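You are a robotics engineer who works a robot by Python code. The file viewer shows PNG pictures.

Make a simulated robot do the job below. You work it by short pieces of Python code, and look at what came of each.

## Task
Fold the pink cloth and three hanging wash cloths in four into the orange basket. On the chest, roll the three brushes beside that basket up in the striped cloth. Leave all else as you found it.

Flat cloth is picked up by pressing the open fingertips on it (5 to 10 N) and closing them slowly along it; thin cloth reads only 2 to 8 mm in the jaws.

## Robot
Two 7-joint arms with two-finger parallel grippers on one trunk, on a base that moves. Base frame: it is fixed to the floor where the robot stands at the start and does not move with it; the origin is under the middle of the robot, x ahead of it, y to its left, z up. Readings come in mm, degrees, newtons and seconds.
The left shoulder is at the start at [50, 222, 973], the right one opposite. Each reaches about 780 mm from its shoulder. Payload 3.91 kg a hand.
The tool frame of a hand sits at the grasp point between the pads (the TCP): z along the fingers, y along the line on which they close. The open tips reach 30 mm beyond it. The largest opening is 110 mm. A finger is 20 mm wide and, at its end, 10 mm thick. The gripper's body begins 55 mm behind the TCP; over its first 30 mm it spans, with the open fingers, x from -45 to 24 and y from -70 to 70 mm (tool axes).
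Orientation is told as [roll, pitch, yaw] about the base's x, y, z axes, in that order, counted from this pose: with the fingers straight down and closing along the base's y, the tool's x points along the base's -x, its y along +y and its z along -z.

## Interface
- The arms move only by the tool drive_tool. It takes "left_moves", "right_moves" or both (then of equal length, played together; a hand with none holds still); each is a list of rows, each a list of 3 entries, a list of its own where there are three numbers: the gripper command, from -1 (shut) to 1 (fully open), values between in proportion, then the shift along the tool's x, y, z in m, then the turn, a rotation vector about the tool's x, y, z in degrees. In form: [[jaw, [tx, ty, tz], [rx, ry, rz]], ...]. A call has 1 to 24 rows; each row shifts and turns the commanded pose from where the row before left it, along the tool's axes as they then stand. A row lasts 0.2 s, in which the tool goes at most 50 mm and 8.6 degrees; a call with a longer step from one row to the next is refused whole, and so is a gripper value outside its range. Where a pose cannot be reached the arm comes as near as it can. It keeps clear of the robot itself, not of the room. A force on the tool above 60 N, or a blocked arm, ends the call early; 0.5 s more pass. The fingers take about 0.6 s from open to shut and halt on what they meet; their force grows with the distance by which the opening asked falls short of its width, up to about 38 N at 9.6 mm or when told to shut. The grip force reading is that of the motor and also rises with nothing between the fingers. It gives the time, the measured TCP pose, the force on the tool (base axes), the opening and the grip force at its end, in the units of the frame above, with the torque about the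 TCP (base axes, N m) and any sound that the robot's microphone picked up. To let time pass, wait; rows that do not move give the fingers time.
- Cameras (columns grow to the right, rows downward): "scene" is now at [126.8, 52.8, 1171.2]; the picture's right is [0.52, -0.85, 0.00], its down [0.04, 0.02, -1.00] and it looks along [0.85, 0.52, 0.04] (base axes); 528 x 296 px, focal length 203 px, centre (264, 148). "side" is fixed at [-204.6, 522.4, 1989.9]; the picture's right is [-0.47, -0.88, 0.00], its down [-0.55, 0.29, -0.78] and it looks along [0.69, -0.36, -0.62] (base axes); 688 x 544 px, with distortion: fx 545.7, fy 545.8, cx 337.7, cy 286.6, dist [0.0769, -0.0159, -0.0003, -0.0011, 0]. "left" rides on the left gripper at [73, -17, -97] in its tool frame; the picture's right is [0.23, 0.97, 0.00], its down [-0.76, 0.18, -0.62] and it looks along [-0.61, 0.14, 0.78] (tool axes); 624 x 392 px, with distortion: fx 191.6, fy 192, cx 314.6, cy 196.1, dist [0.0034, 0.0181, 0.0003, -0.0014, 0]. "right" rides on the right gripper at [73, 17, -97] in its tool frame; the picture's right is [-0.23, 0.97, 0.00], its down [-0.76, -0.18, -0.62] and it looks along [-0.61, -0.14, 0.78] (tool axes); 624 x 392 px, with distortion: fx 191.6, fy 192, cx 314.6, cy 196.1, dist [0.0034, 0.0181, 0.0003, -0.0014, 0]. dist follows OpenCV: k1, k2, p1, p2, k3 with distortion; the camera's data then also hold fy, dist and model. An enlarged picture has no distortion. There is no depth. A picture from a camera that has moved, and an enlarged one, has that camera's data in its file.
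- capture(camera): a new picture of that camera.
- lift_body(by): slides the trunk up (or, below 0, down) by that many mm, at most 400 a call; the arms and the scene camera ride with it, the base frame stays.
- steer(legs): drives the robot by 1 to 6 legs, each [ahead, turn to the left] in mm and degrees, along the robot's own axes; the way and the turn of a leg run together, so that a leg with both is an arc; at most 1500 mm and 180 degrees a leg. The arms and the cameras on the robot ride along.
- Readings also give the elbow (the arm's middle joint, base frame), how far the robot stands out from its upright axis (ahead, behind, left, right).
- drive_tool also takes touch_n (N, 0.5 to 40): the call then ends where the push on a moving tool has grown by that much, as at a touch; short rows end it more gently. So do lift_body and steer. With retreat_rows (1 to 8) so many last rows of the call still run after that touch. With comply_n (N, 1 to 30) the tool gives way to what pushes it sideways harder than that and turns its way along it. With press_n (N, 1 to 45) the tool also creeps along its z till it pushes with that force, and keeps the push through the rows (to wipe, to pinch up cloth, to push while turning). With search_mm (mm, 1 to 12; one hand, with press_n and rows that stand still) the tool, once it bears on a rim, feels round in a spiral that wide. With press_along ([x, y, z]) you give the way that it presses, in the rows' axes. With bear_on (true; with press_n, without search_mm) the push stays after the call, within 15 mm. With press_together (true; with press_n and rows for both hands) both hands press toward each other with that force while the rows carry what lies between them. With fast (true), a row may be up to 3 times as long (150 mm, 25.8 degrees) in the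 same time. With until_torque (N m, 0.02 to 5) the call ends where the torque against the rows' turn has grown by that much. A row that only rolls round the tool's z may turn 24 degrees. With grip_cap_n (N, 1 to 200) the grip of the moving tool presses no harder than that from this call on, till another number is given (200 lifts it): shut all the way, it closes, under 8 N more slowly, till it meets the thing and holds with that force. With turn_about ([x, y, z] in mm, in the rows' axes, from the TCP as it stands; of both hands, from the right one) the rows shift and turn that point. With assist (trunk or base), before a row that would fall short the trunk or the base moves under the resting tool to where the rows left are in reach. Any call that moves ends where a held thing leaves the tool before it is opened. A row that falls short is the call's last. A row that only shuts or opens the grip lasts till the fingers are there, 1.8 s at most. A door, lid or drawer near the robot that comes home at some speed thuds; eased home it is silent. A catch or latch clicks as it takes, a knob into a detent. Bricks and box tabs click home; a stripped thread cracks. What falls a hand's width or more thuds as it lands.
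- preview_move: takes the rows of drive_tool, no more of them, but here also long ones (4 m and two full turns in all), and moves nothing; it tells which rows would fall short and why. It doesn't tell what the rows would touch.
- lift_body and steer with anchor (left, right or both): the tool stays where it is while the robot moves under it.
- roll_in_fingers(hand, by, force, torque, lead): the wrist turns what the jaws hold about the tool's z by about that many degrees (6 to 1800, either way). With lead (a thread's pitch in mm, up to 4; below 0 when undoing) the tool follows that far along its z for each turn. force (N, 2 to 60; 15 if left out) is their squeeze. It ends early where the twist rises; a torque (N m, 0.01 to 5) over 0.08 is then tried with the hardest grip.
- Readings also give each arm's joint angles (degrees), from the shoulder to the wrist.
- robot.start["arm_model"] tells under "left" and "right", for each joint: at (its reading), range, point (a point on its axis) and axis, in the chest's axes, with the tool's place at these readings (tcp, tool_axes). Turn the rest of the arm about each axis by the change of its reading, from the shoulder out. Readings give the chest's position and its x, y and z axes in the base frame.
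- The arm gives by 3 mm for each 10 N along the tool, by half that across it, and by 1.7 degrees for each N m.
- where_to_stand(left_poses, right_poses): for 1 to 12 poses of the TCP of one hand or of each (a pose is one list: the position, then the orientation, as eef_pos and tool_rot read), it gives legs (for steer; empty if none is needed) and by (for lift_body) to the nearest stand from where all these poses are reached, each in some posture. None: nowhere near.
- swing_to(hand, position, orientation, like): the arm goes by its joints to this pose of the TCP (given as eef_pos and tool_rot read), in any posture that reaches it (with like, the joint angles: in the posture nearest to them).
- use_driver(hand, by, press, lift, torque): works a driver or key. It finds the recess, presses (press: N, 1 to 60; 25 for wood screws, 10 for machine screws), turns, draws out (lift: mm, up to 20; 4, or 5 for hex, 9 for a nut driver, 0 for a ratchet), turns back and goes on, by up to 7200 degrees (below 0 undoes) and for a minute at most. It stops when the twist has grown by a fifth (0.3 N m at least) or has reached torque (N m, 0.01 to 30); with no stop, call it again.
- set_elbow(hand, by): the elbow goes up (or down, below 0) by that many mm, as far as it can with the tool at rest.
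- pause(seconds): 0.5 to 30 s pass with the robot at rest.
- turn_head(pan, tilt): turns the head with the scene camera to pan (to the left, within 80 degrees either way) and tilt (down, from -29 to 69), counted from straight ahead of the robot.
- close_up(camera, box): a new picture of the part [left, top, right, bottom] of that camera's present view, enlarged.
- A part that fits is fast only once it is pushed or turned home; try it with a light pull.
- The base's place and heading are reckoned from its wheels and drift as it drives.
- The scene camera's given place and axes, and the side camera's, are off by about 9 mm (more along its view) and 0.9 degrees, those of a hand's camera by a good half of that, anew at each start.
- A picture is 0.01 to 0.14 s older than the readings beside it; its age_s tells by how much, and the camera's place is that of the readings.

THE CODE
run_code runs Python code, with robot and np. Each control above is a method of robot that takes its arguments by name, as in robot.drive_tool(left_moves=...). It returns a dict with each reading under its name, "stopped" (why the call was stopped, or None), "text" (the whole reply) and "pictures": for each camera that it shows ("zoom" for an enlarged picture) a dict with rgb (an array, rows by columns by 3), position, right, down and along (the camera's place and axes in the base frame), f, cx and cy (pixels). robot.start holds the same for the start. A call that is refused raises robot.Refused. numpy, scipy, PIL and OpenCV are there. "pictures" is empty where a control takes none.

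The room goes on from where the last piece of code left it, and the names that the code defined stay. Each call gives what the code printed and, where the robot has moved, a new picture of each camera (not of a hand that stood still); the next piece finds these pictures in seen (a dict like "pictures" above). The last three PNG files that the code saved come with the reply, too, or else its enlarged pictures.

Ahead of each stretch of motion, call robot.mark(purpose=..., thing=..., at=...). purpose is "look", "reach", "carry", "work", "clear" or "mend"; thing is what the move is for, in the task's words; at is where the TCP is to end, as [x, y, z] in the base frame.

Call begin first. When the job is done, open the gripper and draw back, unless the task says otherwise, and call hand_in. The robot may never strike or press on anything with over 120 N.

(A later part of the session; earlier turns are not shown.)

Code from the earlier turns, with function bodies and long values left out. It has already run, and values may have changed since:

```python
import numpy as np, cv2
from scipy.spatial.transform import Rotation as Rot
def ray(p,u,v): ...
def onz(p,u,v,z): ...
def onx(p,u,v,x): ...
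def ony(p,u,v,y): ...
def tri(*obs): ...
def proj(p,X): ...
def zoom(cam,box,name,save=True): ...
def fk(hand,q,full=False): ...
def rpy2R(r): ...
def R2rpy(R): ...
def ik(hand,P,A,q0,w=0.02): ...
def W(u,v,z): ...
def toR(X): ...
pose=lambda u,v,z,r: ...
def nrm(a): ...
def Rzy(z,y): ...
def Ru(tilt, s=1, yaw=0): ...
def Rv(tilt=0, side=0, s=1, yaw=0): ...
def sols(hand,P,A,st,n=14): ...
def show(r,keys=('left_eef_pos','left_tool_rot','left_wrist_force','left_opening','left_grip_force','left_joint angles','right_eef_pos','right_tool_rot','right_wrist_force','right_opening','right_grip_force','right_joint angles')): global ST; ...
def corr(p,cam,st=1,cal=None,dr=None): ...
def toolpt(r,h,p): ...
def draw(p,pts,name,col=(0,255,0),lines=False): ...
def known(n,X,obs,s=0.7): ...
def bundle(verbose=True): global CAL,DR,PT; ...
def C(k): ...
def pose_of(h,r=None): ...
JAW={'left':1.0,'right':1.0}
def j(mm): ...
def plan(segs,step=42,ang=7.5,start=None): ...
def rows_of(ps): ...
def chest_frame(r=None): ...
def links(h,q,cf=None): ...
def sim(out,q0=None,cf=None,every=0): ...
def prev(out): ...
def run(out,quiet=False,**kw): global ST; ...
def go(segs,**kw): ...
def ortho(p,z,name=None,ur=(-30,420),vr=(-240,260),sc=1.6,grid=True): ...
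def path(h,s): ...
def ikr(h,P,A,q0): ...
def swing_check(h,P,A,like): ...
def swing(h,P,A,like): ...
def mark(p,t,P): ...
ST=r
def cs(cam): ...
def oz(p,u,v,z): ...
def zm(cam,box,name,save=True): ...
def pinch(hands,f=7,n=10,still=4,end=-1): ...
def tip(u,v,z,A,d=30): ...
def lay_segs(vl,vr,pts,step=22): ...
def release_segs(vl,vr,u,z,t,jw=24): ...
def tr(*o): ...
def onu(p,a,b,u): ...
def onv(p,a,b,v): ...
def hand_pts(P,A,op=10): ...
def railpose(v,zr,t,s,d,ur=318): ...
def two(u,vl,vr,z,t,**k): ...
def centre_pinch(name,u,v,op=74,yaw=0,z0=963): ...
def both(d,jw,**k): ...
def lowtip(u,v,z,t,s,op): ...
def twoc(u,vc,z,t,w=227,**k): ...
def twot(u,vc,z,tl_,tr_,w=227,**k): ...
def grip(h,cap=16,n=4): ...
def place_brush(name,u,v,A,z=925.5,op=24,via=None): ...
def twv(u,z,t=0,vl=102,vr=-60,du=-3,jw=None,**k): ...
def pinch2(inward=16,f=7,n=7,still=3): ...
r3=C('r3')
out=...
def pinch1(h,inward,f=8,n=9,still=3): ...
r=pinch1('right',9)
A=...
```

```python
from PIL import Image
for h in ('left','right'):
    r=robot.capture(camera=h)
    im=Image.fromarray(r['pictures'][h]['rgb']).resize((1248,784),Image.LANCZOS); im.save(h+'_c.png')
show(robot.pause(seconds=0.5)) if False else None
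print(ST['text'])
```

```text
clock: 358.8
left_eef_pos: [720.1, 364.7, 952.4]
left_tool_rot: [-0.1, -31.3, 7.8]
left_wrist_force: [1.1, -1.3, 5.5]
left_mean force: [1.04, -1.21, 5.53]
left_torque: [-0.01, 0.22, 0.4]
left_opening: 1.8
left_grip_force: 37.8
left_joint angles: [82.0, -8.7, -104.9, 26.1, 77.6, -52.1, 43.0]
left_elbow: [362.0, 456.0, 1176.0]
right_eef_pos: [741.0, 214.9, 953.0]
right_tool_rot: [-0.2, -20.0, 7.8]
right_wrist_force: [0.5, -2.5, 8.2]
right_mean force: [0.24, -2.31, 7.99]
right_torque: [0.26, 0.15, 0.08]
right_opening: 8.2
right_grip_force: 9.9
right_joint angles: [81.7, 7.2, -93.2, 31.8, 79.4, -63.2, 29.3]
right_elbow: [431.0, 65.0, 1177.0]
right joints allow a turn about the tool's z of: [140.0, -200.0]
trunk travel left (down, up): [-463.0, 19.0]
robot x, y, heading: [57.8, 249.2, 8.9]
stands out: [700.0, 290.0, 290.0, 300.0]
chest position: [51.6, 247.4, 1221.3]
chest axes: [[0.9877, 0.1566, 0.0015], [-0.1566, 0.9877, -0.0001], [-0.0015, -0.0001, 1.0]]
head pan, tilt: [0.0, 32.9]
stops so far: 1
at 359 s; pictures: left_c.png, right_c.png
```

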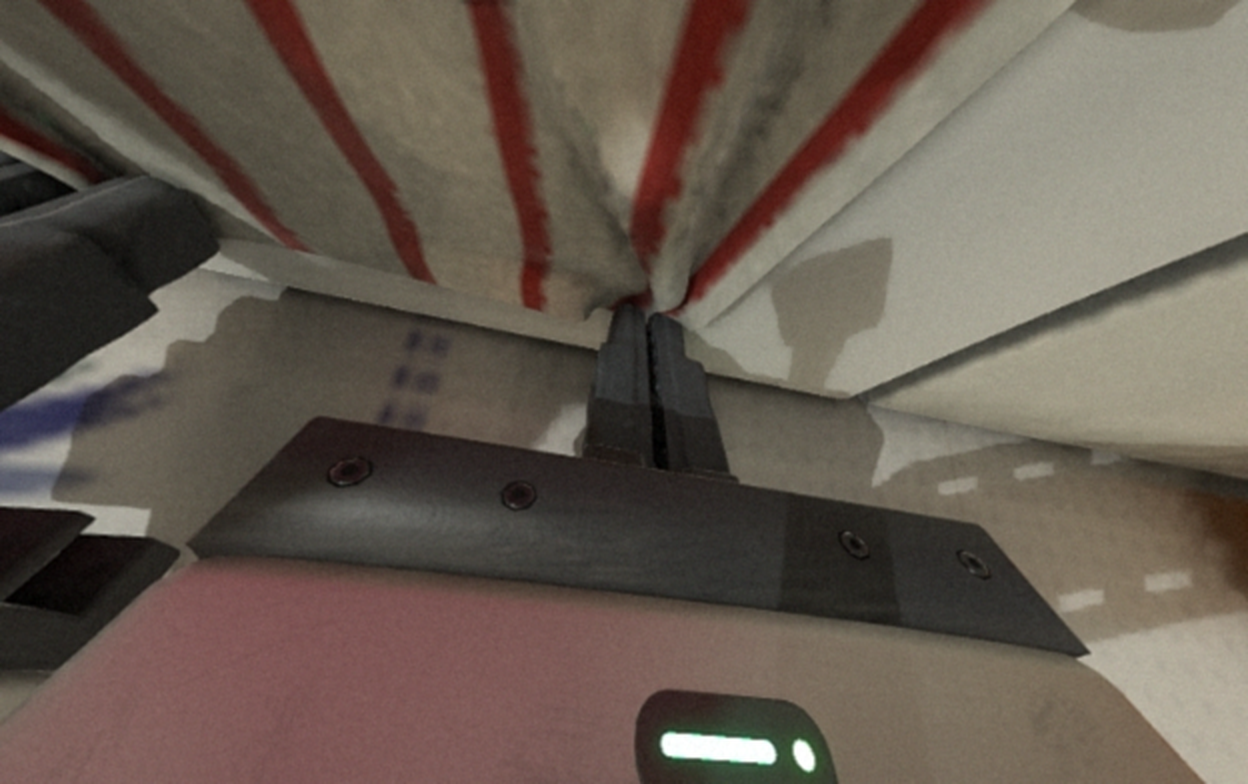

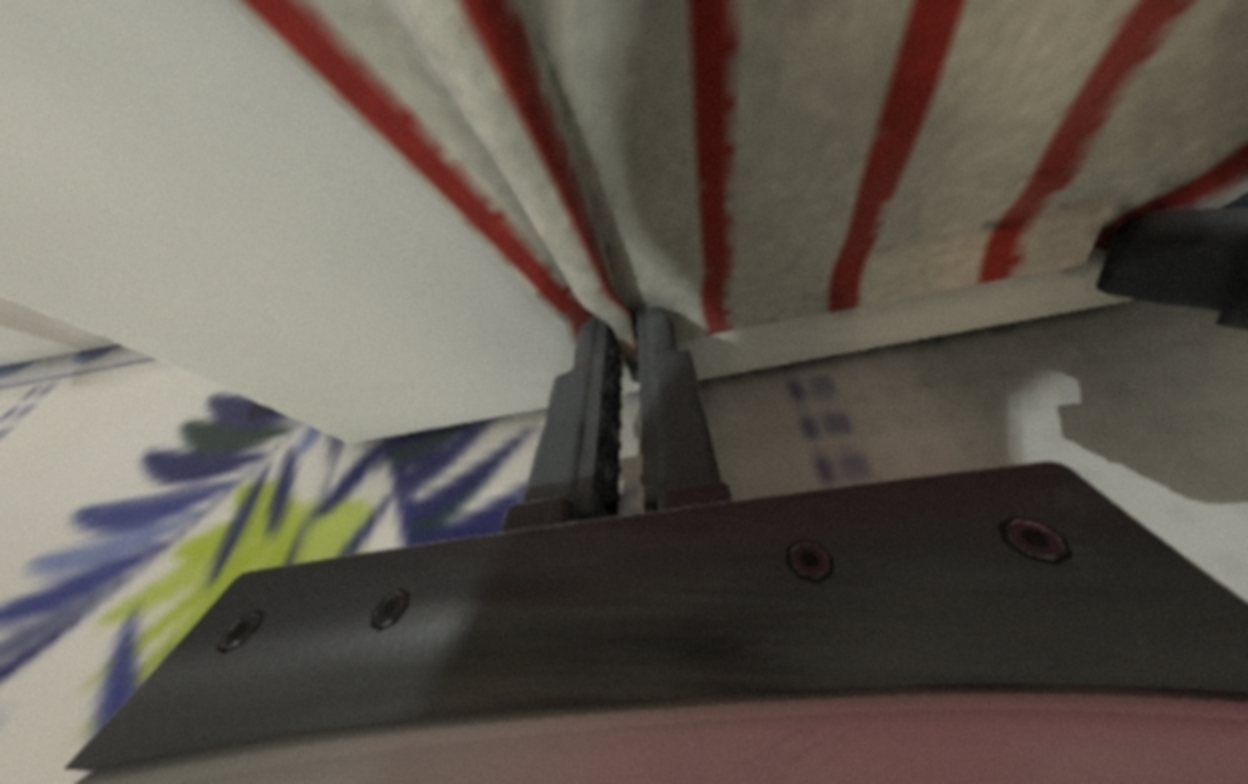

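```python
mark('work','striped cloth',(318,23,995))
r=go([{'right':(None,None,-1),'n':2}],grip_cap_n=200)
PL,AL=pose_of('left'); PR,AR=pose_of('right')
print('tips',PL+30*AL[:,2],PR+30*AR[:,2])
```

```text
stopped: None t 359.3
left room [343.4  98.5 952.4] rot [-0.1, -31.3, 7.8] F [1.1, -1.2, 5.6] open 1.8 grip 38.5 q [82, -9, -105, 26, 78, -52, 43]
right room [344.  -52.7 953. ] rot [-0.2, -20.0, 7.8] F [0.6, -2.5, 8.2] open 8.2 grip 10.0 q [82, 7, -93, 32, 79, -63, 29]
["right joints allow a turn about the tool's z of: [140.0, -200.0]", 'stops so far: 1']
tips [358.97663812  98.45314836 926.76627414] [354.3055467  -52.75900141 924.80939312]
at 359 s; pictures: scene, side
```

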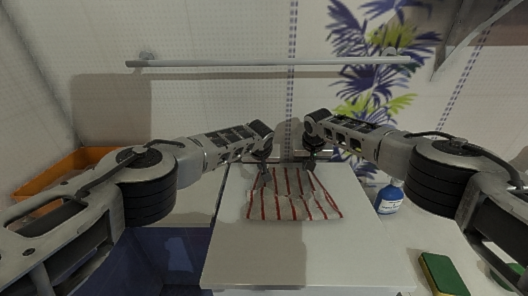

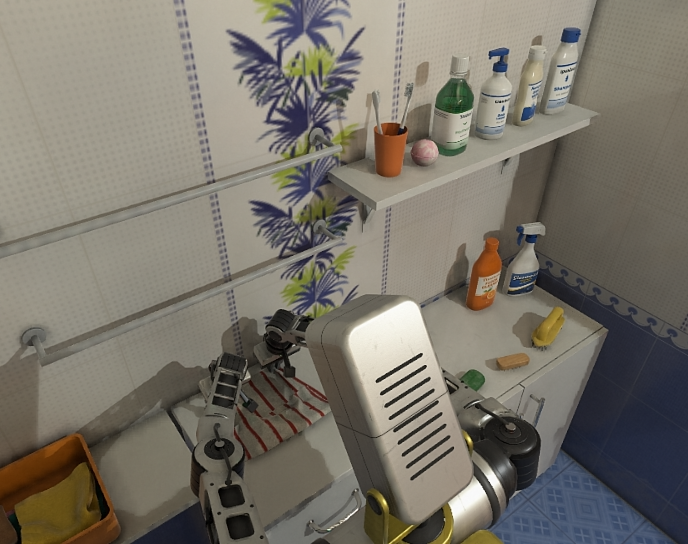

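```python
VL,VR=98.5,-52.7
def fl(u,z,tl,tr_,vl=VL,vr=VR,jw=-1,**k): return dict(left=(*tip(u+2,vl,z,Rv(tl)),jw),right=(*tip(u-2,vr,z,Rv(tr_)),jw),**k)
out=plan([fl(352,945,31,22,step=15),fl(338,975,31,25,step=22)])
sim(out); r=prev(out)
if 'every row' in r['text']:
    run(out)
    zm('scene',[190,140,430,290],'a')
```

```text
left rows 4 worst err 0.0 min margin [ 80  16  42  28  87  57 119] end [  90   -1 -105   45   76  -58   53]
right rows 4 worst err 0.0 min margin [ 83  33  52  36  86  50 128] end [ 87  19 -95  57  74 -65  44]
PREVIEW every row is in reach
stopped: None t 361.0
left room [324.2  97.9 997. ] rot [-0.1, -30.5, 7.8] F [0.3, -1.4, -1.4] open 1.8 grip 38.4 q [89, -1, -104, 45, 75, -58, 53]
right room [322.9 -51.7 997.6] rot [-0.2, -24.7, 7.9] F [1.9, -1.0, -0.1] open 8.1 grip 9.7 q [86, 19, -94, 57, 73, -65, 44]
["left joints allow a turn about the tool's z of: [220.0, -120.0]", "right joints allow a turn about the tool's z of: [130.0, -210.0]", 'stops so far: 1']
  !! left off target by [-0.3 -0.6 -3.7]
  !! right off target by [-0.4  1.  -4.6]
at 361 s; pictures: scene, right, left, side, a.png
```

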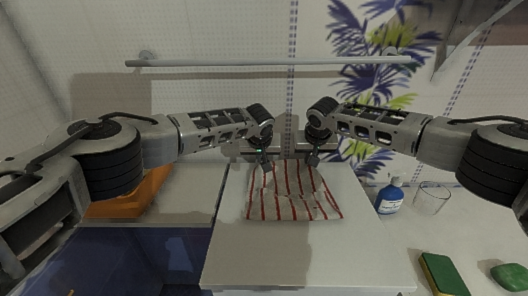

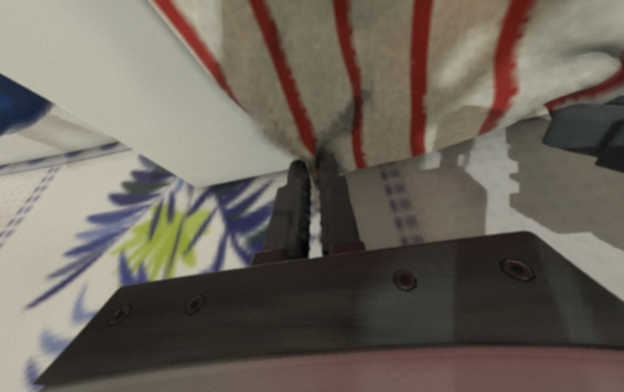

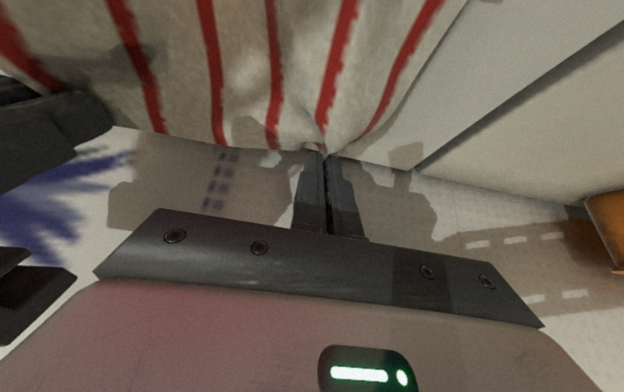

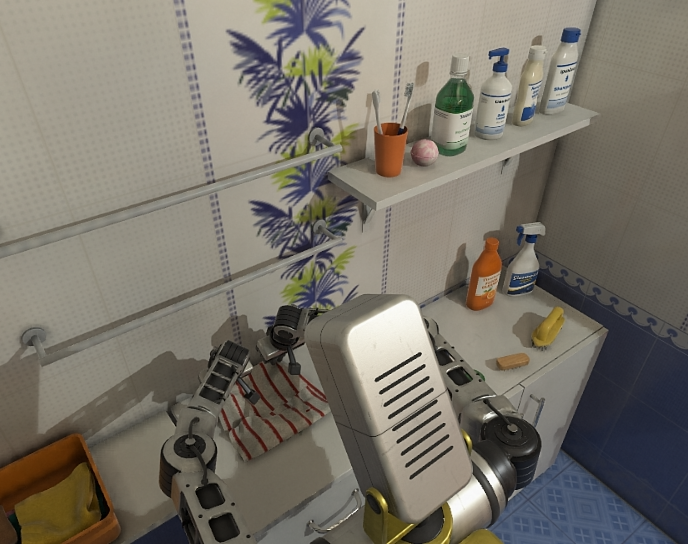

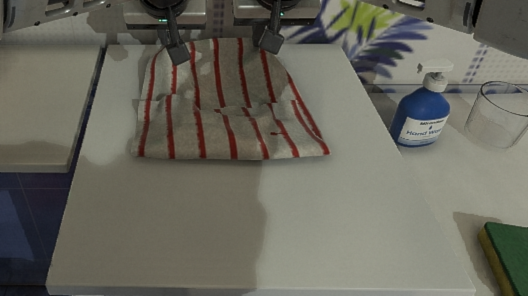

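```python
segs=[fl(308,1014,31,28,step=30),fl(262,1044,32,31,step=30),fl(210,1054,34,34,step=30),fl(165,1040,37,37,step=30),fl(135,1012,40,40,step=25)]
out=plan(segs); sim(out); r=prev(out)
out2=plan(segs+[fl(115,980,42,42,step=20),fl(104,952,42,42,step=20)]); sim(out2)
if 'every row' in r['text']:
    mark('work','striped cloth',(116,23,1035))
    run(out)
    zm('scene',[190,140,430,290],'a')
```

```text
left rows 10 worst err 0.0 min margin [66 26 38 29 90 37 67] end [ 101   17 -109  115   53  -78  105]
right rows 10 worst err 0.0 min margin [74 46 47 15 93 33 80] end [  90   44 -100  129   44  -82   92]
PREVIEW every row is in reach
left rows 14 worst err 0.0 min margin [66 26 31 25 90 34 56] end [  94   14 -116  119   40  -81  116]
right rows 14 worst err 0.0 min margin [74 46 40 12 93 32 71] end [  82   43 -107  132   28  -83  101]
stopped: None t 363.7
left room [ 117.3   98.  1034.6] rot [-0.3, -40.0, 7.7] F [0.7, -1.9, 1.7] open 1.8 grip 38.2 q [103, 17, -111, 115, 53, -76, 107]
right room [ 113.5  -52.2 1035.6] rot [0.5, -40.1, 7.2] F [1.7, -1.1, 1.0] open 8.1 grip 9.3 q [92, 44, -101, 129, 44, -81, 93]
["left joints allow a turn about the tool's z of: [310.0, -140.0]", "right joints allow a turn about the tool's z of: [160.0, -290.0]", 'stops so far: 1']
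at 364 s; pictures: scene, right, left, side, a.png
```

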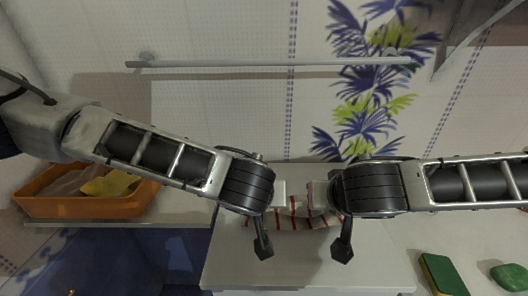

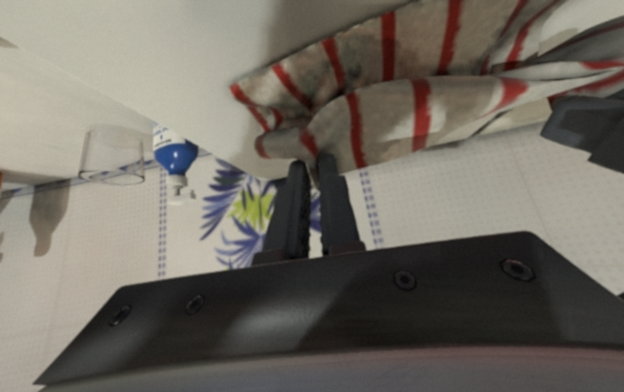

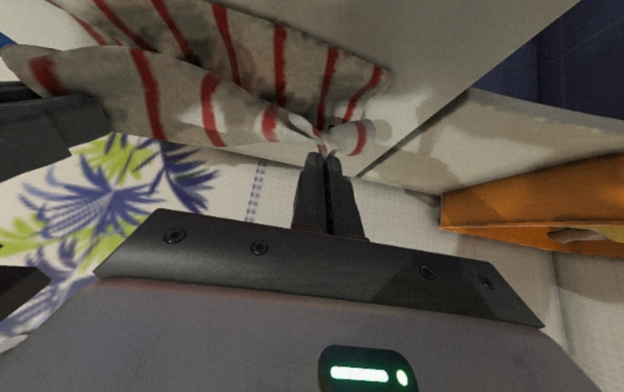

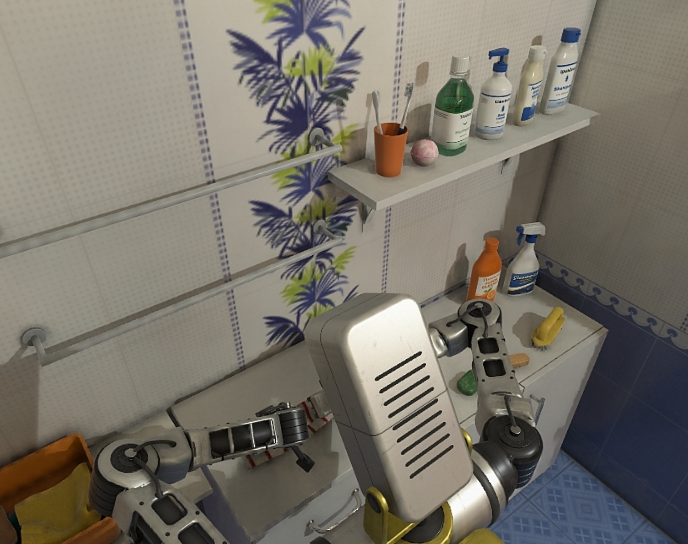

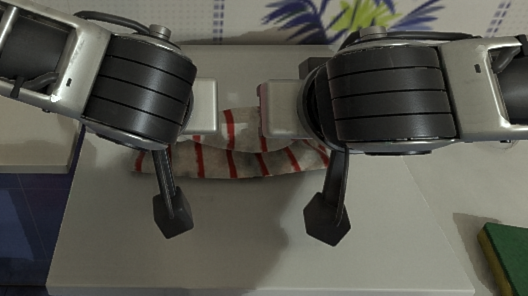

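```python
L=zm('left',[60,0,460,250],'l'); R=zm('right',[200,0,600,250],'r'); S=zm('scene',[230,180,370,260],'s')
```

```text
at 364 s; pictures: l.png, r.png, s.png
```

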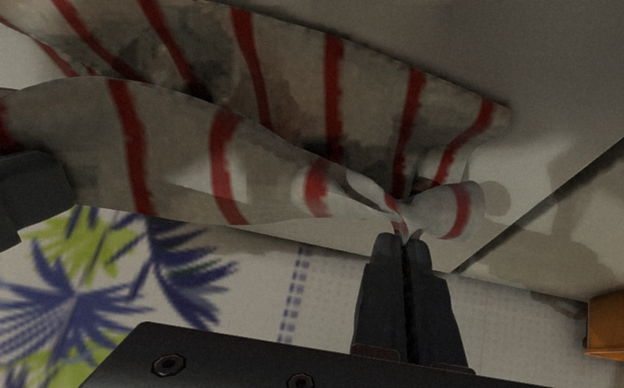

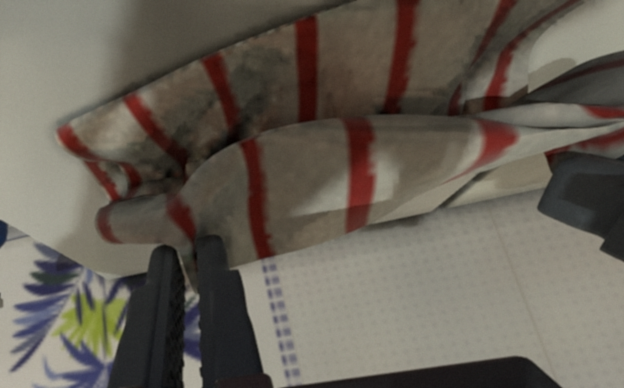

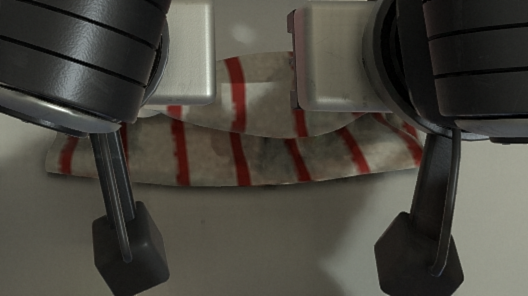

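```python
for p in [(47,172),(120,183),(240,187),(330,181),(420,166)]:
    print('near edge',p,np.round(oz(S,*p,925)))
print('left end',np.round(oz(L,511,108,925)),np.round(oz(L,490,98,925)),np.round(oz(L,415,70,925)),np.round(oz(L,335,35,925)))
print('right end',np.round(oz(R,57,128,925)),np.round(oz(R,130,97,925)),np.round(oz(R,210,56,925)),np.round(oz(R,305,18,925)))
# hem points
print(tr((S,234,58),(L,145,212),(R,355,229)))
print(tr((S,238,133),(L,117,80),(R,358,117)))
```

```text
near edge (47, 172) [124. 142. 925.]
near edge (120, 183) [117.  93. 925.]
near edge (240, 187) [115.  15. 925.]
near edge (330, 181) [120. -44. 925.]
near edge (420, 166) [ 132. -106.  925.]
left end [126. 141. 925.] [124. 128. 925.] [122.  89. 925.] [117.  51. 925.]
right end [ 134. -111.  925.] [129. -68. 925.] [121. -27. 925.] [117.  13. 925.]
(array([ 121.8,   12.9, 1023.3]), [13.2, 10.1, 5.7])
(array([ 91.7,  12.1, 998.3]), [11.5, 7.6, 5.3])
at 364 s; pictures: none, as the robot has not moved
```

```python
segs=[fl(120,990,46,46,step=15),fl(112,972,48,48,step=12)]
rel=[fl(106,974,48,48,vl=VL+15,vr=VR-15,jw=j(42),n=2),fl(106,1010,42,42,vl=VL+30,vr=VR-30,jw=j(60),step=20),fl(130,1065,25,25,vl=VL+60,vr=VR-60,jw=j(70),step=35)]
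out=plan(segs+rel); sim(out); r=prev(out)
for h in out:
    print(h,[ (P+A@np.array([73,0,-97])).round().tolist() for P,A,_ in out[h][::2]])
```

```text
left rows 13 worst err 0.0 min margin [60 36 28 19 85 31 51] end [ 110   30 -104  113   79  -76   83]
right rows 13 worst err 0.0 min margin [68 66 37  6 89 30 69] end [102  54 -95 122  75 -82  71]
PREVIEW every row is in reach
left [[-1.0, 98.0, 1062.0], [-14.0, 98.0, 1038.0], [-25.0, 98.0, 1014.0], [-32.0, 106.0, 1004.0], [-34.0, 118.0, 1022.0], [-31.0, 128.0, 1056.0], [-3.0, 148.0, 1118.0]]
right [[-5.0, -52.0, 1063.0], [-18.0, -52.0, 1038.0], [-29.0, -53.0, 1014.0], [-36.0, -60.0, 1004.0], [-38.0, -73.0, 1022.0], [-35.0, -83.0, 1056.0], [-7.0, -103.0, 1118.0]]
at 364 s; pictures: scene, side
```

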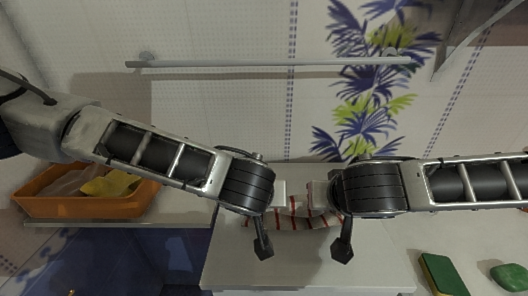

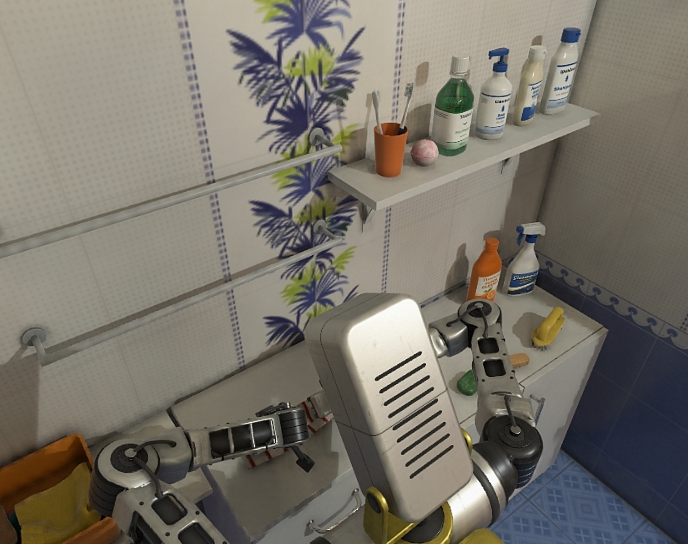

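```python
mark('work','striped cloth',(90,23,992))
go(segs)
L=zm('left',[60,0,460,250],'l'); R=zm('right',[200,0,600,250],'r'); S=zm('scene',[230,180,370,260],'s')
```

```text
stopped: None t 365.9
left room [ 92.6  99.2 991.5] rot [0.3, -48.1, 7.7] F [0.7, -2.4, 3.5] open 1.8 grip 38.3 q [98, 12, -119, 120, 37, -83, 121]
right room [ 87.9 -52.4 991.3] rot [-0.1, -48.0, 7.6] F [0.3, -0.2, 1.8] open 8.1 grip 9.4 q [84, 42, -109, 134, 23, -86, 104]
["left joints allow a turn about the tool's z of: [150.0, -130.0]", "right joints allow a turn about the tool's z of: [150.0, -310.0]", 'stops so far: 1']
at 366 s; pictures: scene, right, left, side, l.png, r.png, s.png
```

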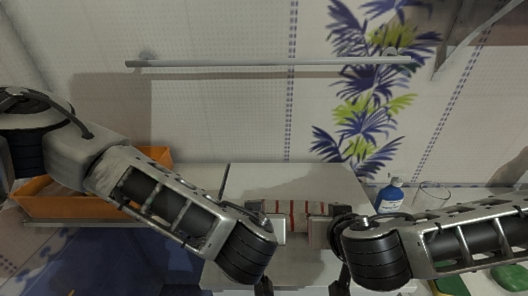

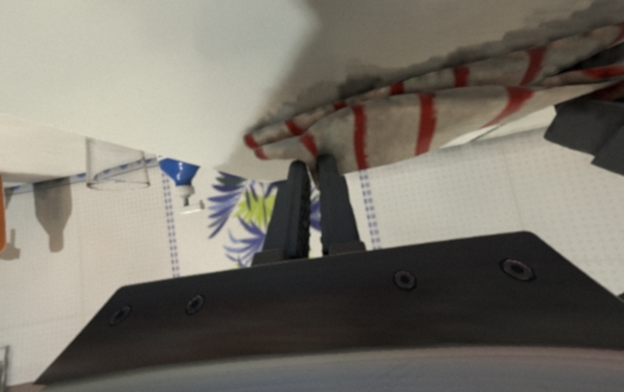

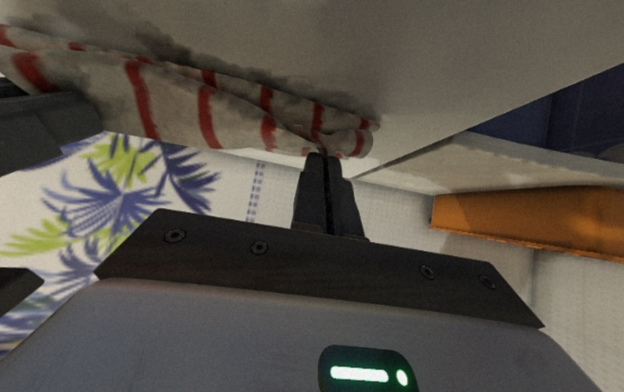

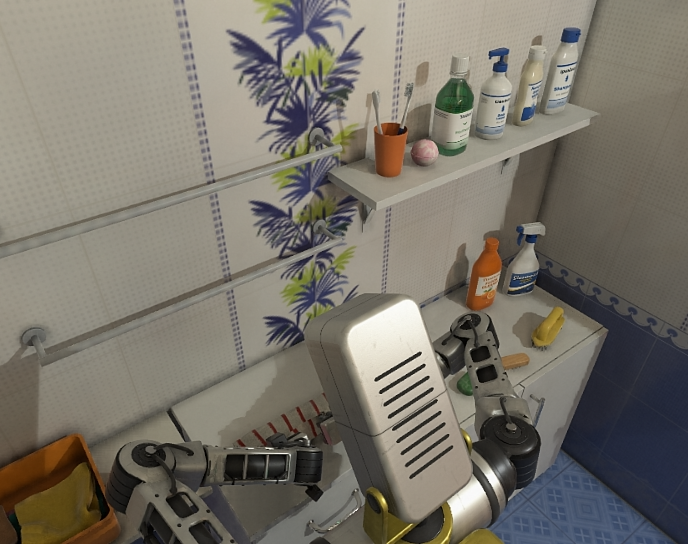

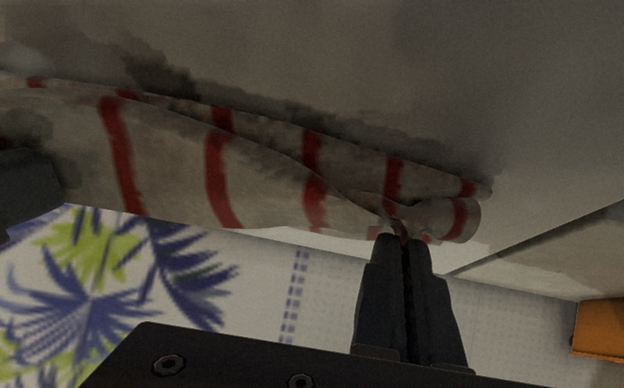

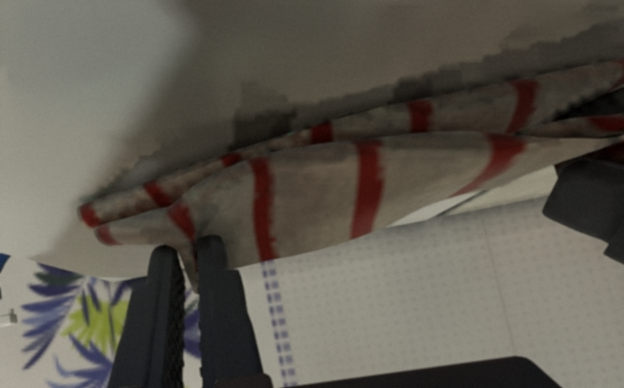

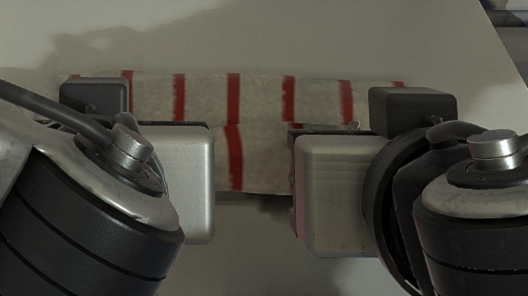

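```python
print('near edge',[np.round(oz(L,*p,924)).tolist() for p in [(492,190),(395,156),(313,130),(222,106)]],[np.round(oz(R,*p,924)).tolist() for p in [(80,210),(150,183),(320,122),(420,100)]])
print('far edge',np.round(oz(S,233,73,940)))
print('bulge',tr((S,237,191),(L,108,98),(R,370,141)))
print('hem',tr((S,232,124),(L,135,212),(R,362,235)))
```

```text
near edge [[128.0, 145.0, 924.0], [119.0, 90.0, 924.0], [116.0, 51.0, 924.0], [115.0, 12.0, 924.0]] [[140.0, -114.0, 924.0], [129.0, -69.0, 924.0], [113.0, 12.0, 924.0], [115.0, 52.0, 924.0]]
far edge [198.  13. 940.]
bulge (array([ 77.7,  12.6, 957.3]), [12.7, 10.5, 3.6])
hem (array([103.3,  13.3, 982. ]), [15.2, 13.9, 5.3])
at 366 s; pictures: none, as the robot has not moved
```

```python
mark('clear','striped cloth',(117,23,1092))
go(rel)
L=zm('left',[60,0,460,250],'l'); R=zm('right',[200,0,600,250],'r'); S=zm('scene',[220,180,380,270],'s')
```

```text
stopped: None t 368.2
left room [ 118.7  157.6 1092.7] rot [0.1, -25.0, 7.5] F [0.3, -1.3, -0.4] open 70.5 grip 0.0 q [112, 30, -106, 113, 81, -75, 83]
right room [ 115.4 -112.9 1092.4] rot [0.0, -24.8, 8.0] F [0.4, -0.3, 0.3] open 69.5 grip 0.1 q [104, 54, -97, 122, 76, -81, 70]
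["left joints allow a turn about the tool's z of: [250.0, -90.0]", "right joints allow a turn about the tool's z of: [100.0, -240.0]", 'stops so far: 1']
at 368 s; pictures: scene, right, left, side, l.png, r.png, s.png
```

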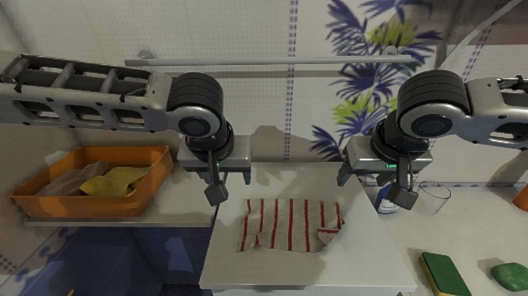

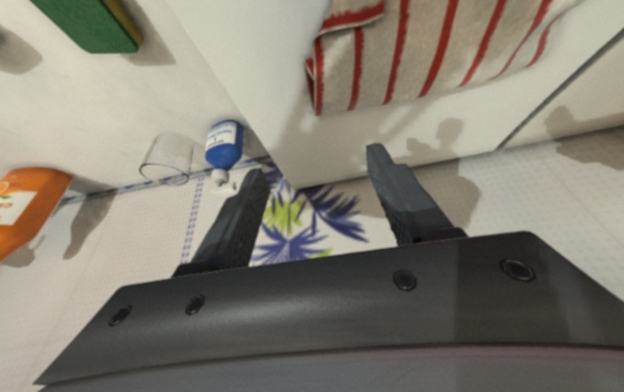

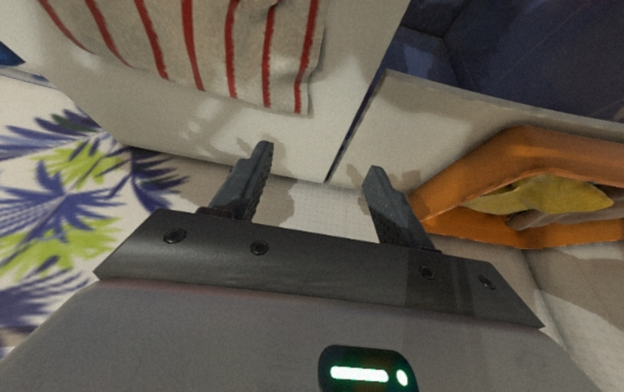

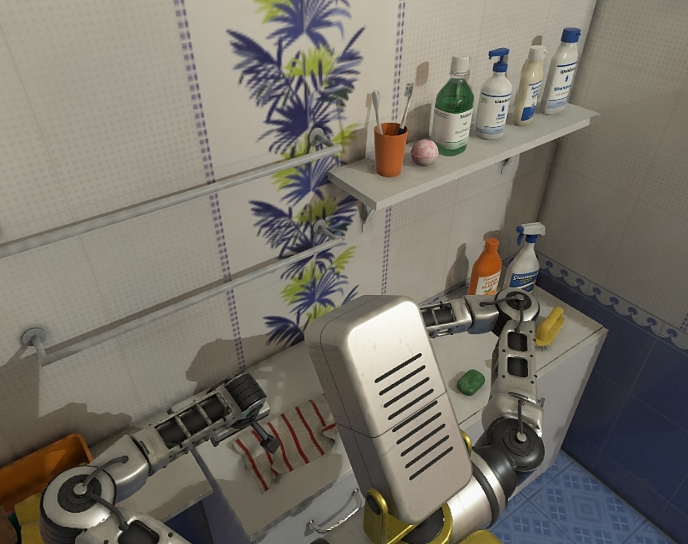

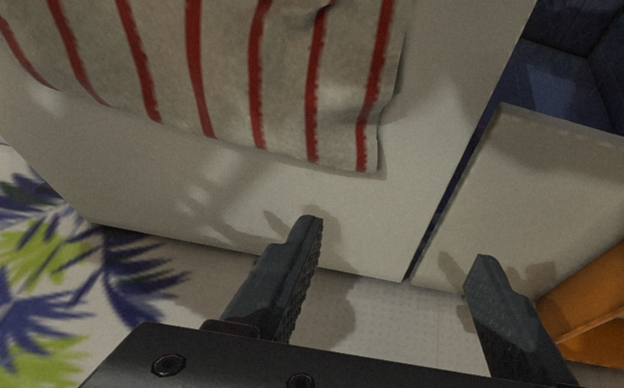

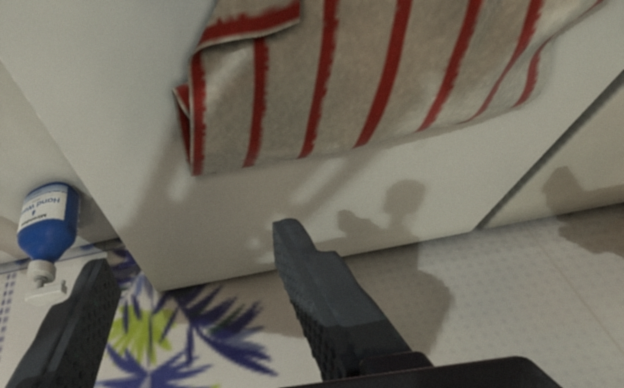

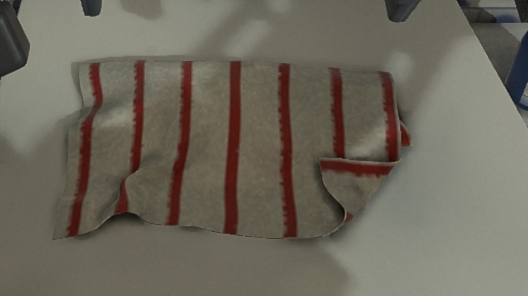

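```python
S=zm('scene',[230,185,360,262],'s'); D=zm('side',[225,385,345,500],'d')
r=robot.capture(camera='right'); Image.fromarray(r['pictures']['right']['rgb'][:200,250:624]).resize((1122,600),Image.LANCZOS).save('rc.png')
```

```text
at 368 s; pictures: s.png, d.png, rc.png
```

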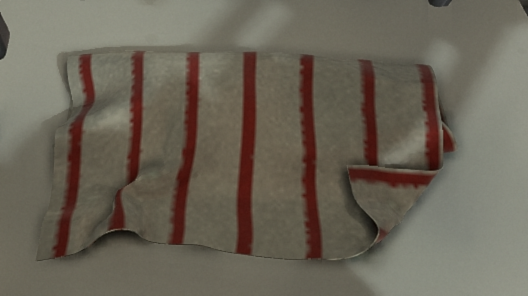

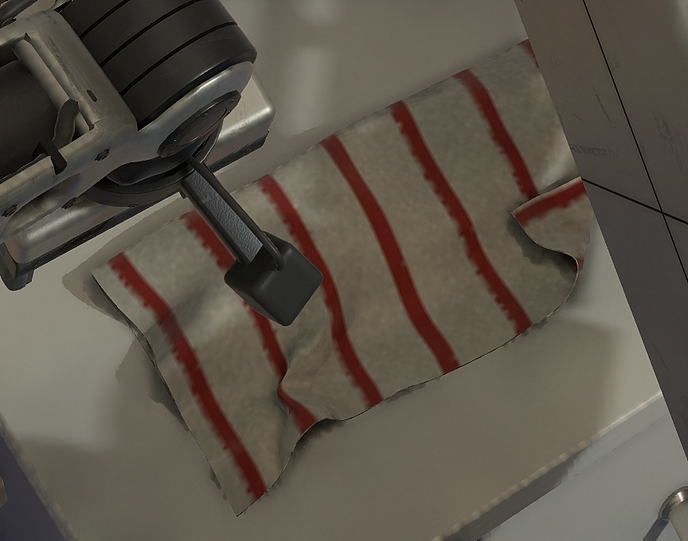

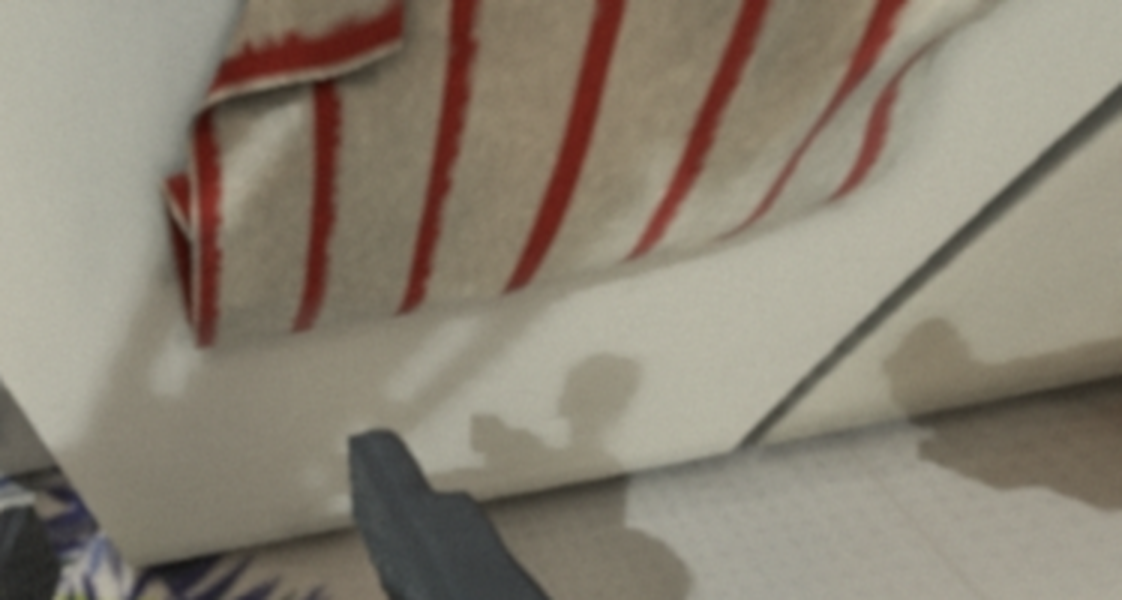

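```python
pairs={'hemL':((37,260),(238,516)),'hem s1':((60,255),(258,495)),'hem s2':((119,228),(308,430)),'hem s3':((178,244),(377,404)),'hem s4':((244,253),(451,370)),'hem s5':((314,258),(525,330)),'ear':((349,167),(512,212)),
'far s1':((85,55),(116,256)),'far s3':((193,54),(264,178)),'far s4':((250,53),(329,138)),'far s5':((307,56),(398,103)),'far s6':((366,60),(462,72))}
for k,(a,b) in pairs.items(): print(k,tr((S,*a),(D,*b)), np.round(oz(S,*a,925)))
print('ear tip',tr((S,349,167),(R,300,23)),'ear root',tr((S,438,170),(R,200,47)),'far right',tr((S,430,66),(R,197,172)))
print('far s4',tr((S,250,53),(L,210,136),(R,362,145)))
print('far s3',tr((S,193,54),(L,260,148)))
print('far s2',tr((S,138,52),(L,313,161)))
print('far s1',tr((S,85,55),(L,361,171)))
```

```text
hemL (array([ 56.6, 145.6, 922.8]), [0.6, 0.6]) [ 56. 145. 925.]
hem s1 (array([ 60.7, 133.1, 921.7]), [0.3, 0.3]) [ 59. 133. 925.]
hem s2 (array([ 72.4,  99.7, 928.8]), [1.0, 1.0]) [ 76. 100. 925.]
hem s3 (array([ 67.9,  65.5, 922.6]), [0.2, 0.2]) [ 67.  66. 925.]
hem s4 (array([ 62.8,  27.9, 923. ]), [0.2, 0.2]) [ 62.  28. 925.]
hem s5 (array([ 56.9, -10.2, 929. ]), [0.2, 0.2]) [ 60. -11. 925.]
ear (array([109.5, -38.8, 938.4]), [0.4, 0.4]) [119. -42. 925.]
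far s1 (array([199.7, 129.7, 937.7]), [0.8, 0.8]) [211. 132. 925.]
far s3 (array([188. ,  53.5, 951.7]), [0.7, 0.7]) [212.  53. 925.]
far s4 (array([193.5,  13.8, 947.2]), [0.7, 0.7]) [214.  11. 925.]
far s5 (array([192.6, -25.8, 945.8]), [1.1, 1.1]) [211. -30. 925.]
far s6 (array([199.9, -69. , 933.5]), [0.1, 0.1]) [208. -72. 925.]
ear tip (array([108.5, -37.5, 941.4]), [1.4, 1.4]) ear root (array([107.9, -91.1, 939.1]), [0.7, 0.7]) far right (array([ 184.7, -107.3,  944.7]), [0.3, 0.3])
far s4 (array([192.6,  15.2, 948.5]), [1.2, 0.9, 0.4])
far s3 (array([189.4,  53.7, 951. ]), [1.3, 1.3])
far s2 (array([195.4,  92. , 945.3]), [0.5, 0.5])
far s1 (array([202.9, 130.3, 934.2]), [0.7, 0.7])
at 368 s; pictures: none, as the robot has not moved
```

```python
GL,GR=90,-19
def lean(A,deg): return Rot.from_euler('x',deg,degrees=True).as_matrix()@A
def rollp(u,z,t,jw,vl=GL,vr=GR,ln=7,jr=None,**k):
    T=Rot.from_euler('y',-t,degrees=True).as_matrix()
    Al=T@lean(Ru(0,1),-ln); Ar=T@lean(Ru(0,-1),ln)
    return dict(left=(*tip(u,vl,z,Al),jw),right=(*tip(u,vr,z,Ar),jw if jr is None else jr),**k)
x=rollp(159,925,20,1); print(x['left'][1].round(2),x['right'][1].round(2),sep='\n')
app=[rollp(159,990,0,1,vl=GL+8,vr=GR-8),rollp(159,958,0,1,step=20)]
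dn=[rollp(159,925.5,0,1,step=12)]
up=[rollp(170,950,10,-1,step=15),rollp(225,1000,35,-1,step=22)]
land=[rollp(208,975,35,-1,step=16),rollp(185,955,28,-1,step=16),rollp(165,938,15,-1,step=14),rollp(155,928,0,-1,step=8)]
out=plan(app+dn); sim(out); r=prev(out)
out=plan(app+dn+up+land); sim(out)
big=plan(app+dn+up+land,step=400,ang=100)
for s in (up+land): s2=s
o=plan([{k:v for k,v in s.items() if k!='step'} for s in app+dn+up+land],step=400,ang=100); prev(o)
```

```text
[[ 0.04  0.94  0.34]
 [ 0.99  0.   -0.12]
 [-0.11  0.34 -0.93]]
[[ 0.04 -0.94  0.34]
 [-0.99  0.    0.12]
 [-0.11 -0.34 -0.93]]
left rows 18 worst err 0.0 min margin [59 36 41 32 63 39 97] end [  90   13 -104   75   97  -70  -31]
right rows 18 worst err 0.0 min margin [ 67  53  47  24  67  36 109] end [  87   30 -100   86   92  -73  -33]
PREVIEW every row is in reach
left rows 32 worst err 0.0 min margin [59 36 36 32 63 39 97] end [  89   14 -102   77   95  -71  -29]
right rows 32 worst err 0.0 min margin [ 67  53  44  24  67  36 109] end [ 86  30 -98  87  91 -74 -32]
PREVIEW every row is in reach
at 368 s; pictures: scene, side
```

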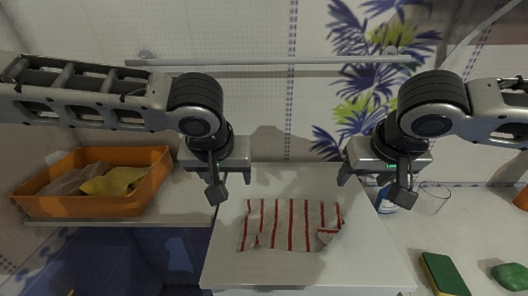

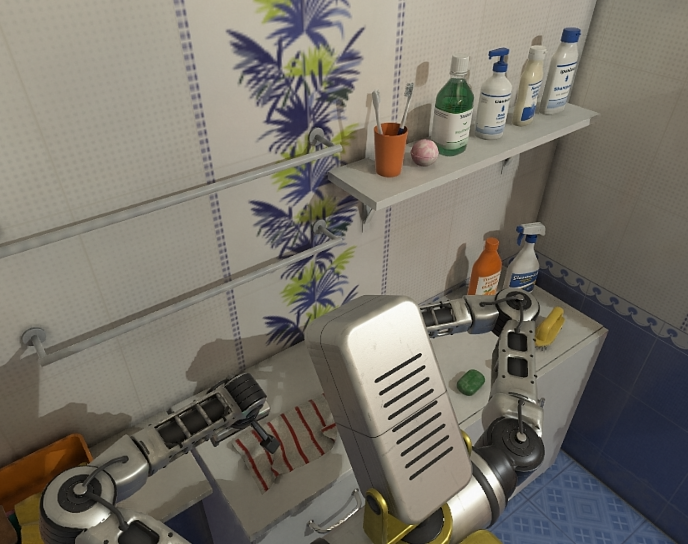

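```python
mark('reach','striped cloth roll',(159,35,988))
go(app)
L=zm('left',[110,0,520,258],'l'); R=zm('right',[110,0,520,258],'r'); D=zm('side',[225,385,345,500],'d')
```

```text
stopped: None t 371.7
left room [159.1  94.3 986.8] rot [-0.2, -7.1, -82.1] F [-2.6, -1.4, -0.8] open 110.0 grip 0.0 q [93, 14, -104, 77, 100, -72, -30]
right room [159.5 -22.6 987.5] rot [-0.2, -6.8, 97.6] F [0.3, -0.8, -0.7] open 110.0 grip 0.0 q [91, 30, -100, 87, 95, -75, -32]
["left joints allow a turn about the tool's z of: [140.0, -220.0]", "right joints allow a turn about the tool's z of: [200.0, -140.0]", 'stops so far: 1']
at 372 s; pictures: scene, right, left, side, l.png, r.png, d.png
```

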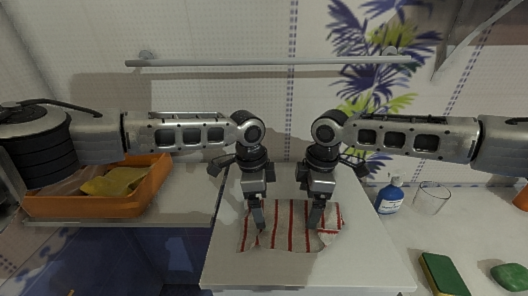

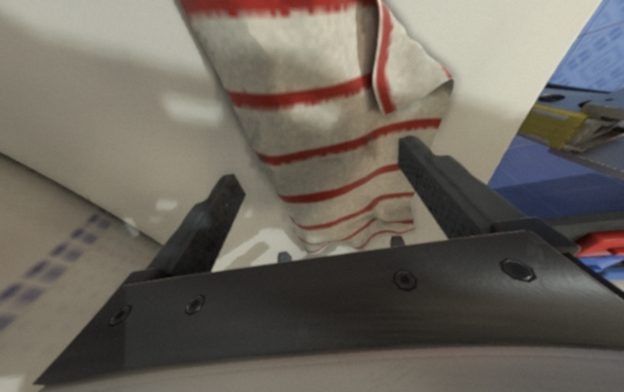

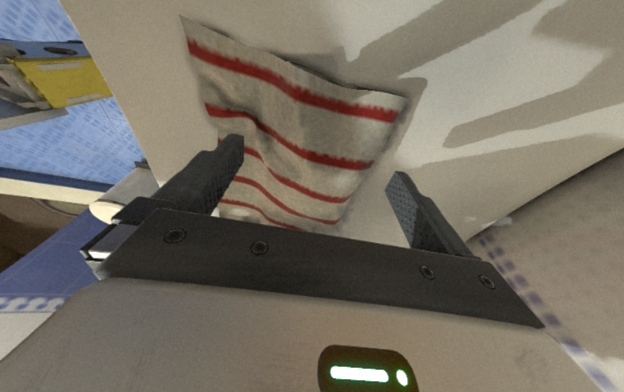

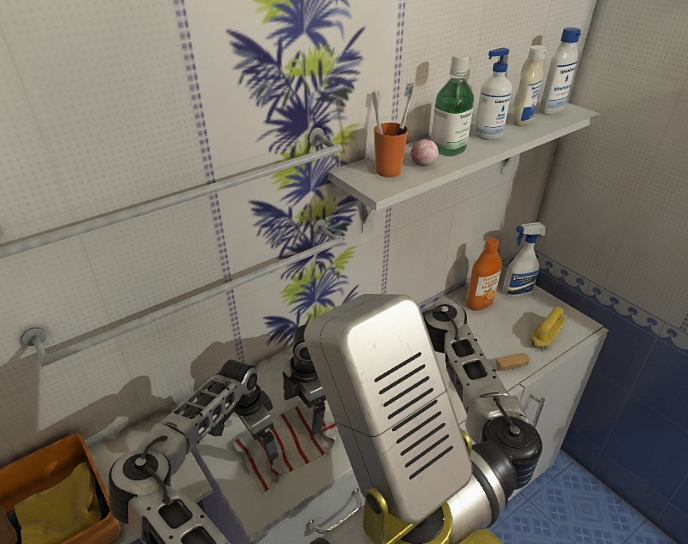

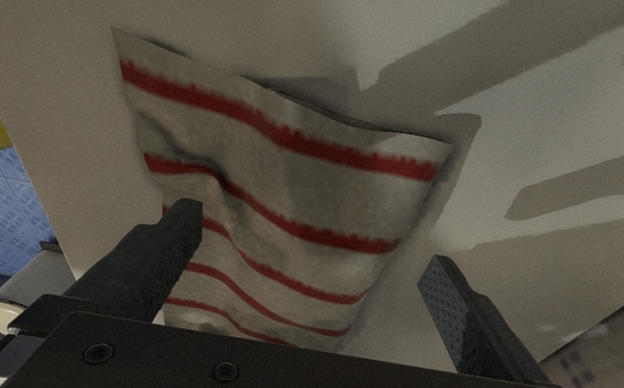

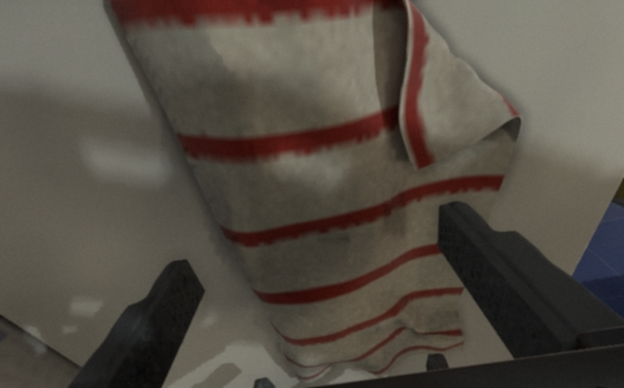

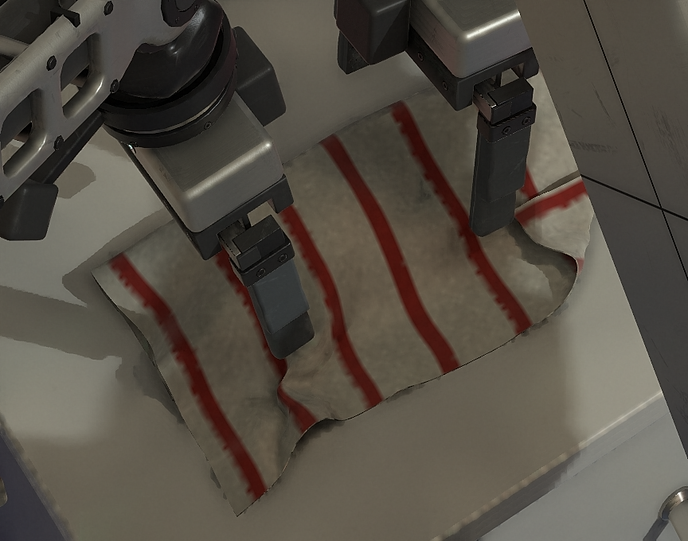

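```python
mark('reach','striped cloth roll',(158,35,955))
r=go([rollp(158,925.5,0,1,step=8)],touch_n=9)
L=zm('left',[110,0,520,258],'l'); R=zm('right',[110,0,520,258],'r'); D=zm('side',[225,385,345,500],'d')
```

```text
stopped: None t 373.5
left room [159.   94.3 955.7] rot [-0.1, -7.1, -82.1] F [-1.3, -1.8, 1.0] open 110.0 grip 0.0 q [90, 13, -105, 76, 97, -70, -30]
right room [158.1 -22.6 955.5] rot [-0.3, -6.8, 97.6] F [0.5, -1.5, 1.1] open 110.0 grip 0.1 q [87, 30, -101, 86, 92, -72, -32]
["left joints allow a turn about the tool's z of: [140.0, -220.0]", "right joints allow a turn about the tool's z of: [200.0, -130.0]", 'stops so far: 1']
at 373 s; pictures: scene, right, left, side, l.png, r.png, d.png
```

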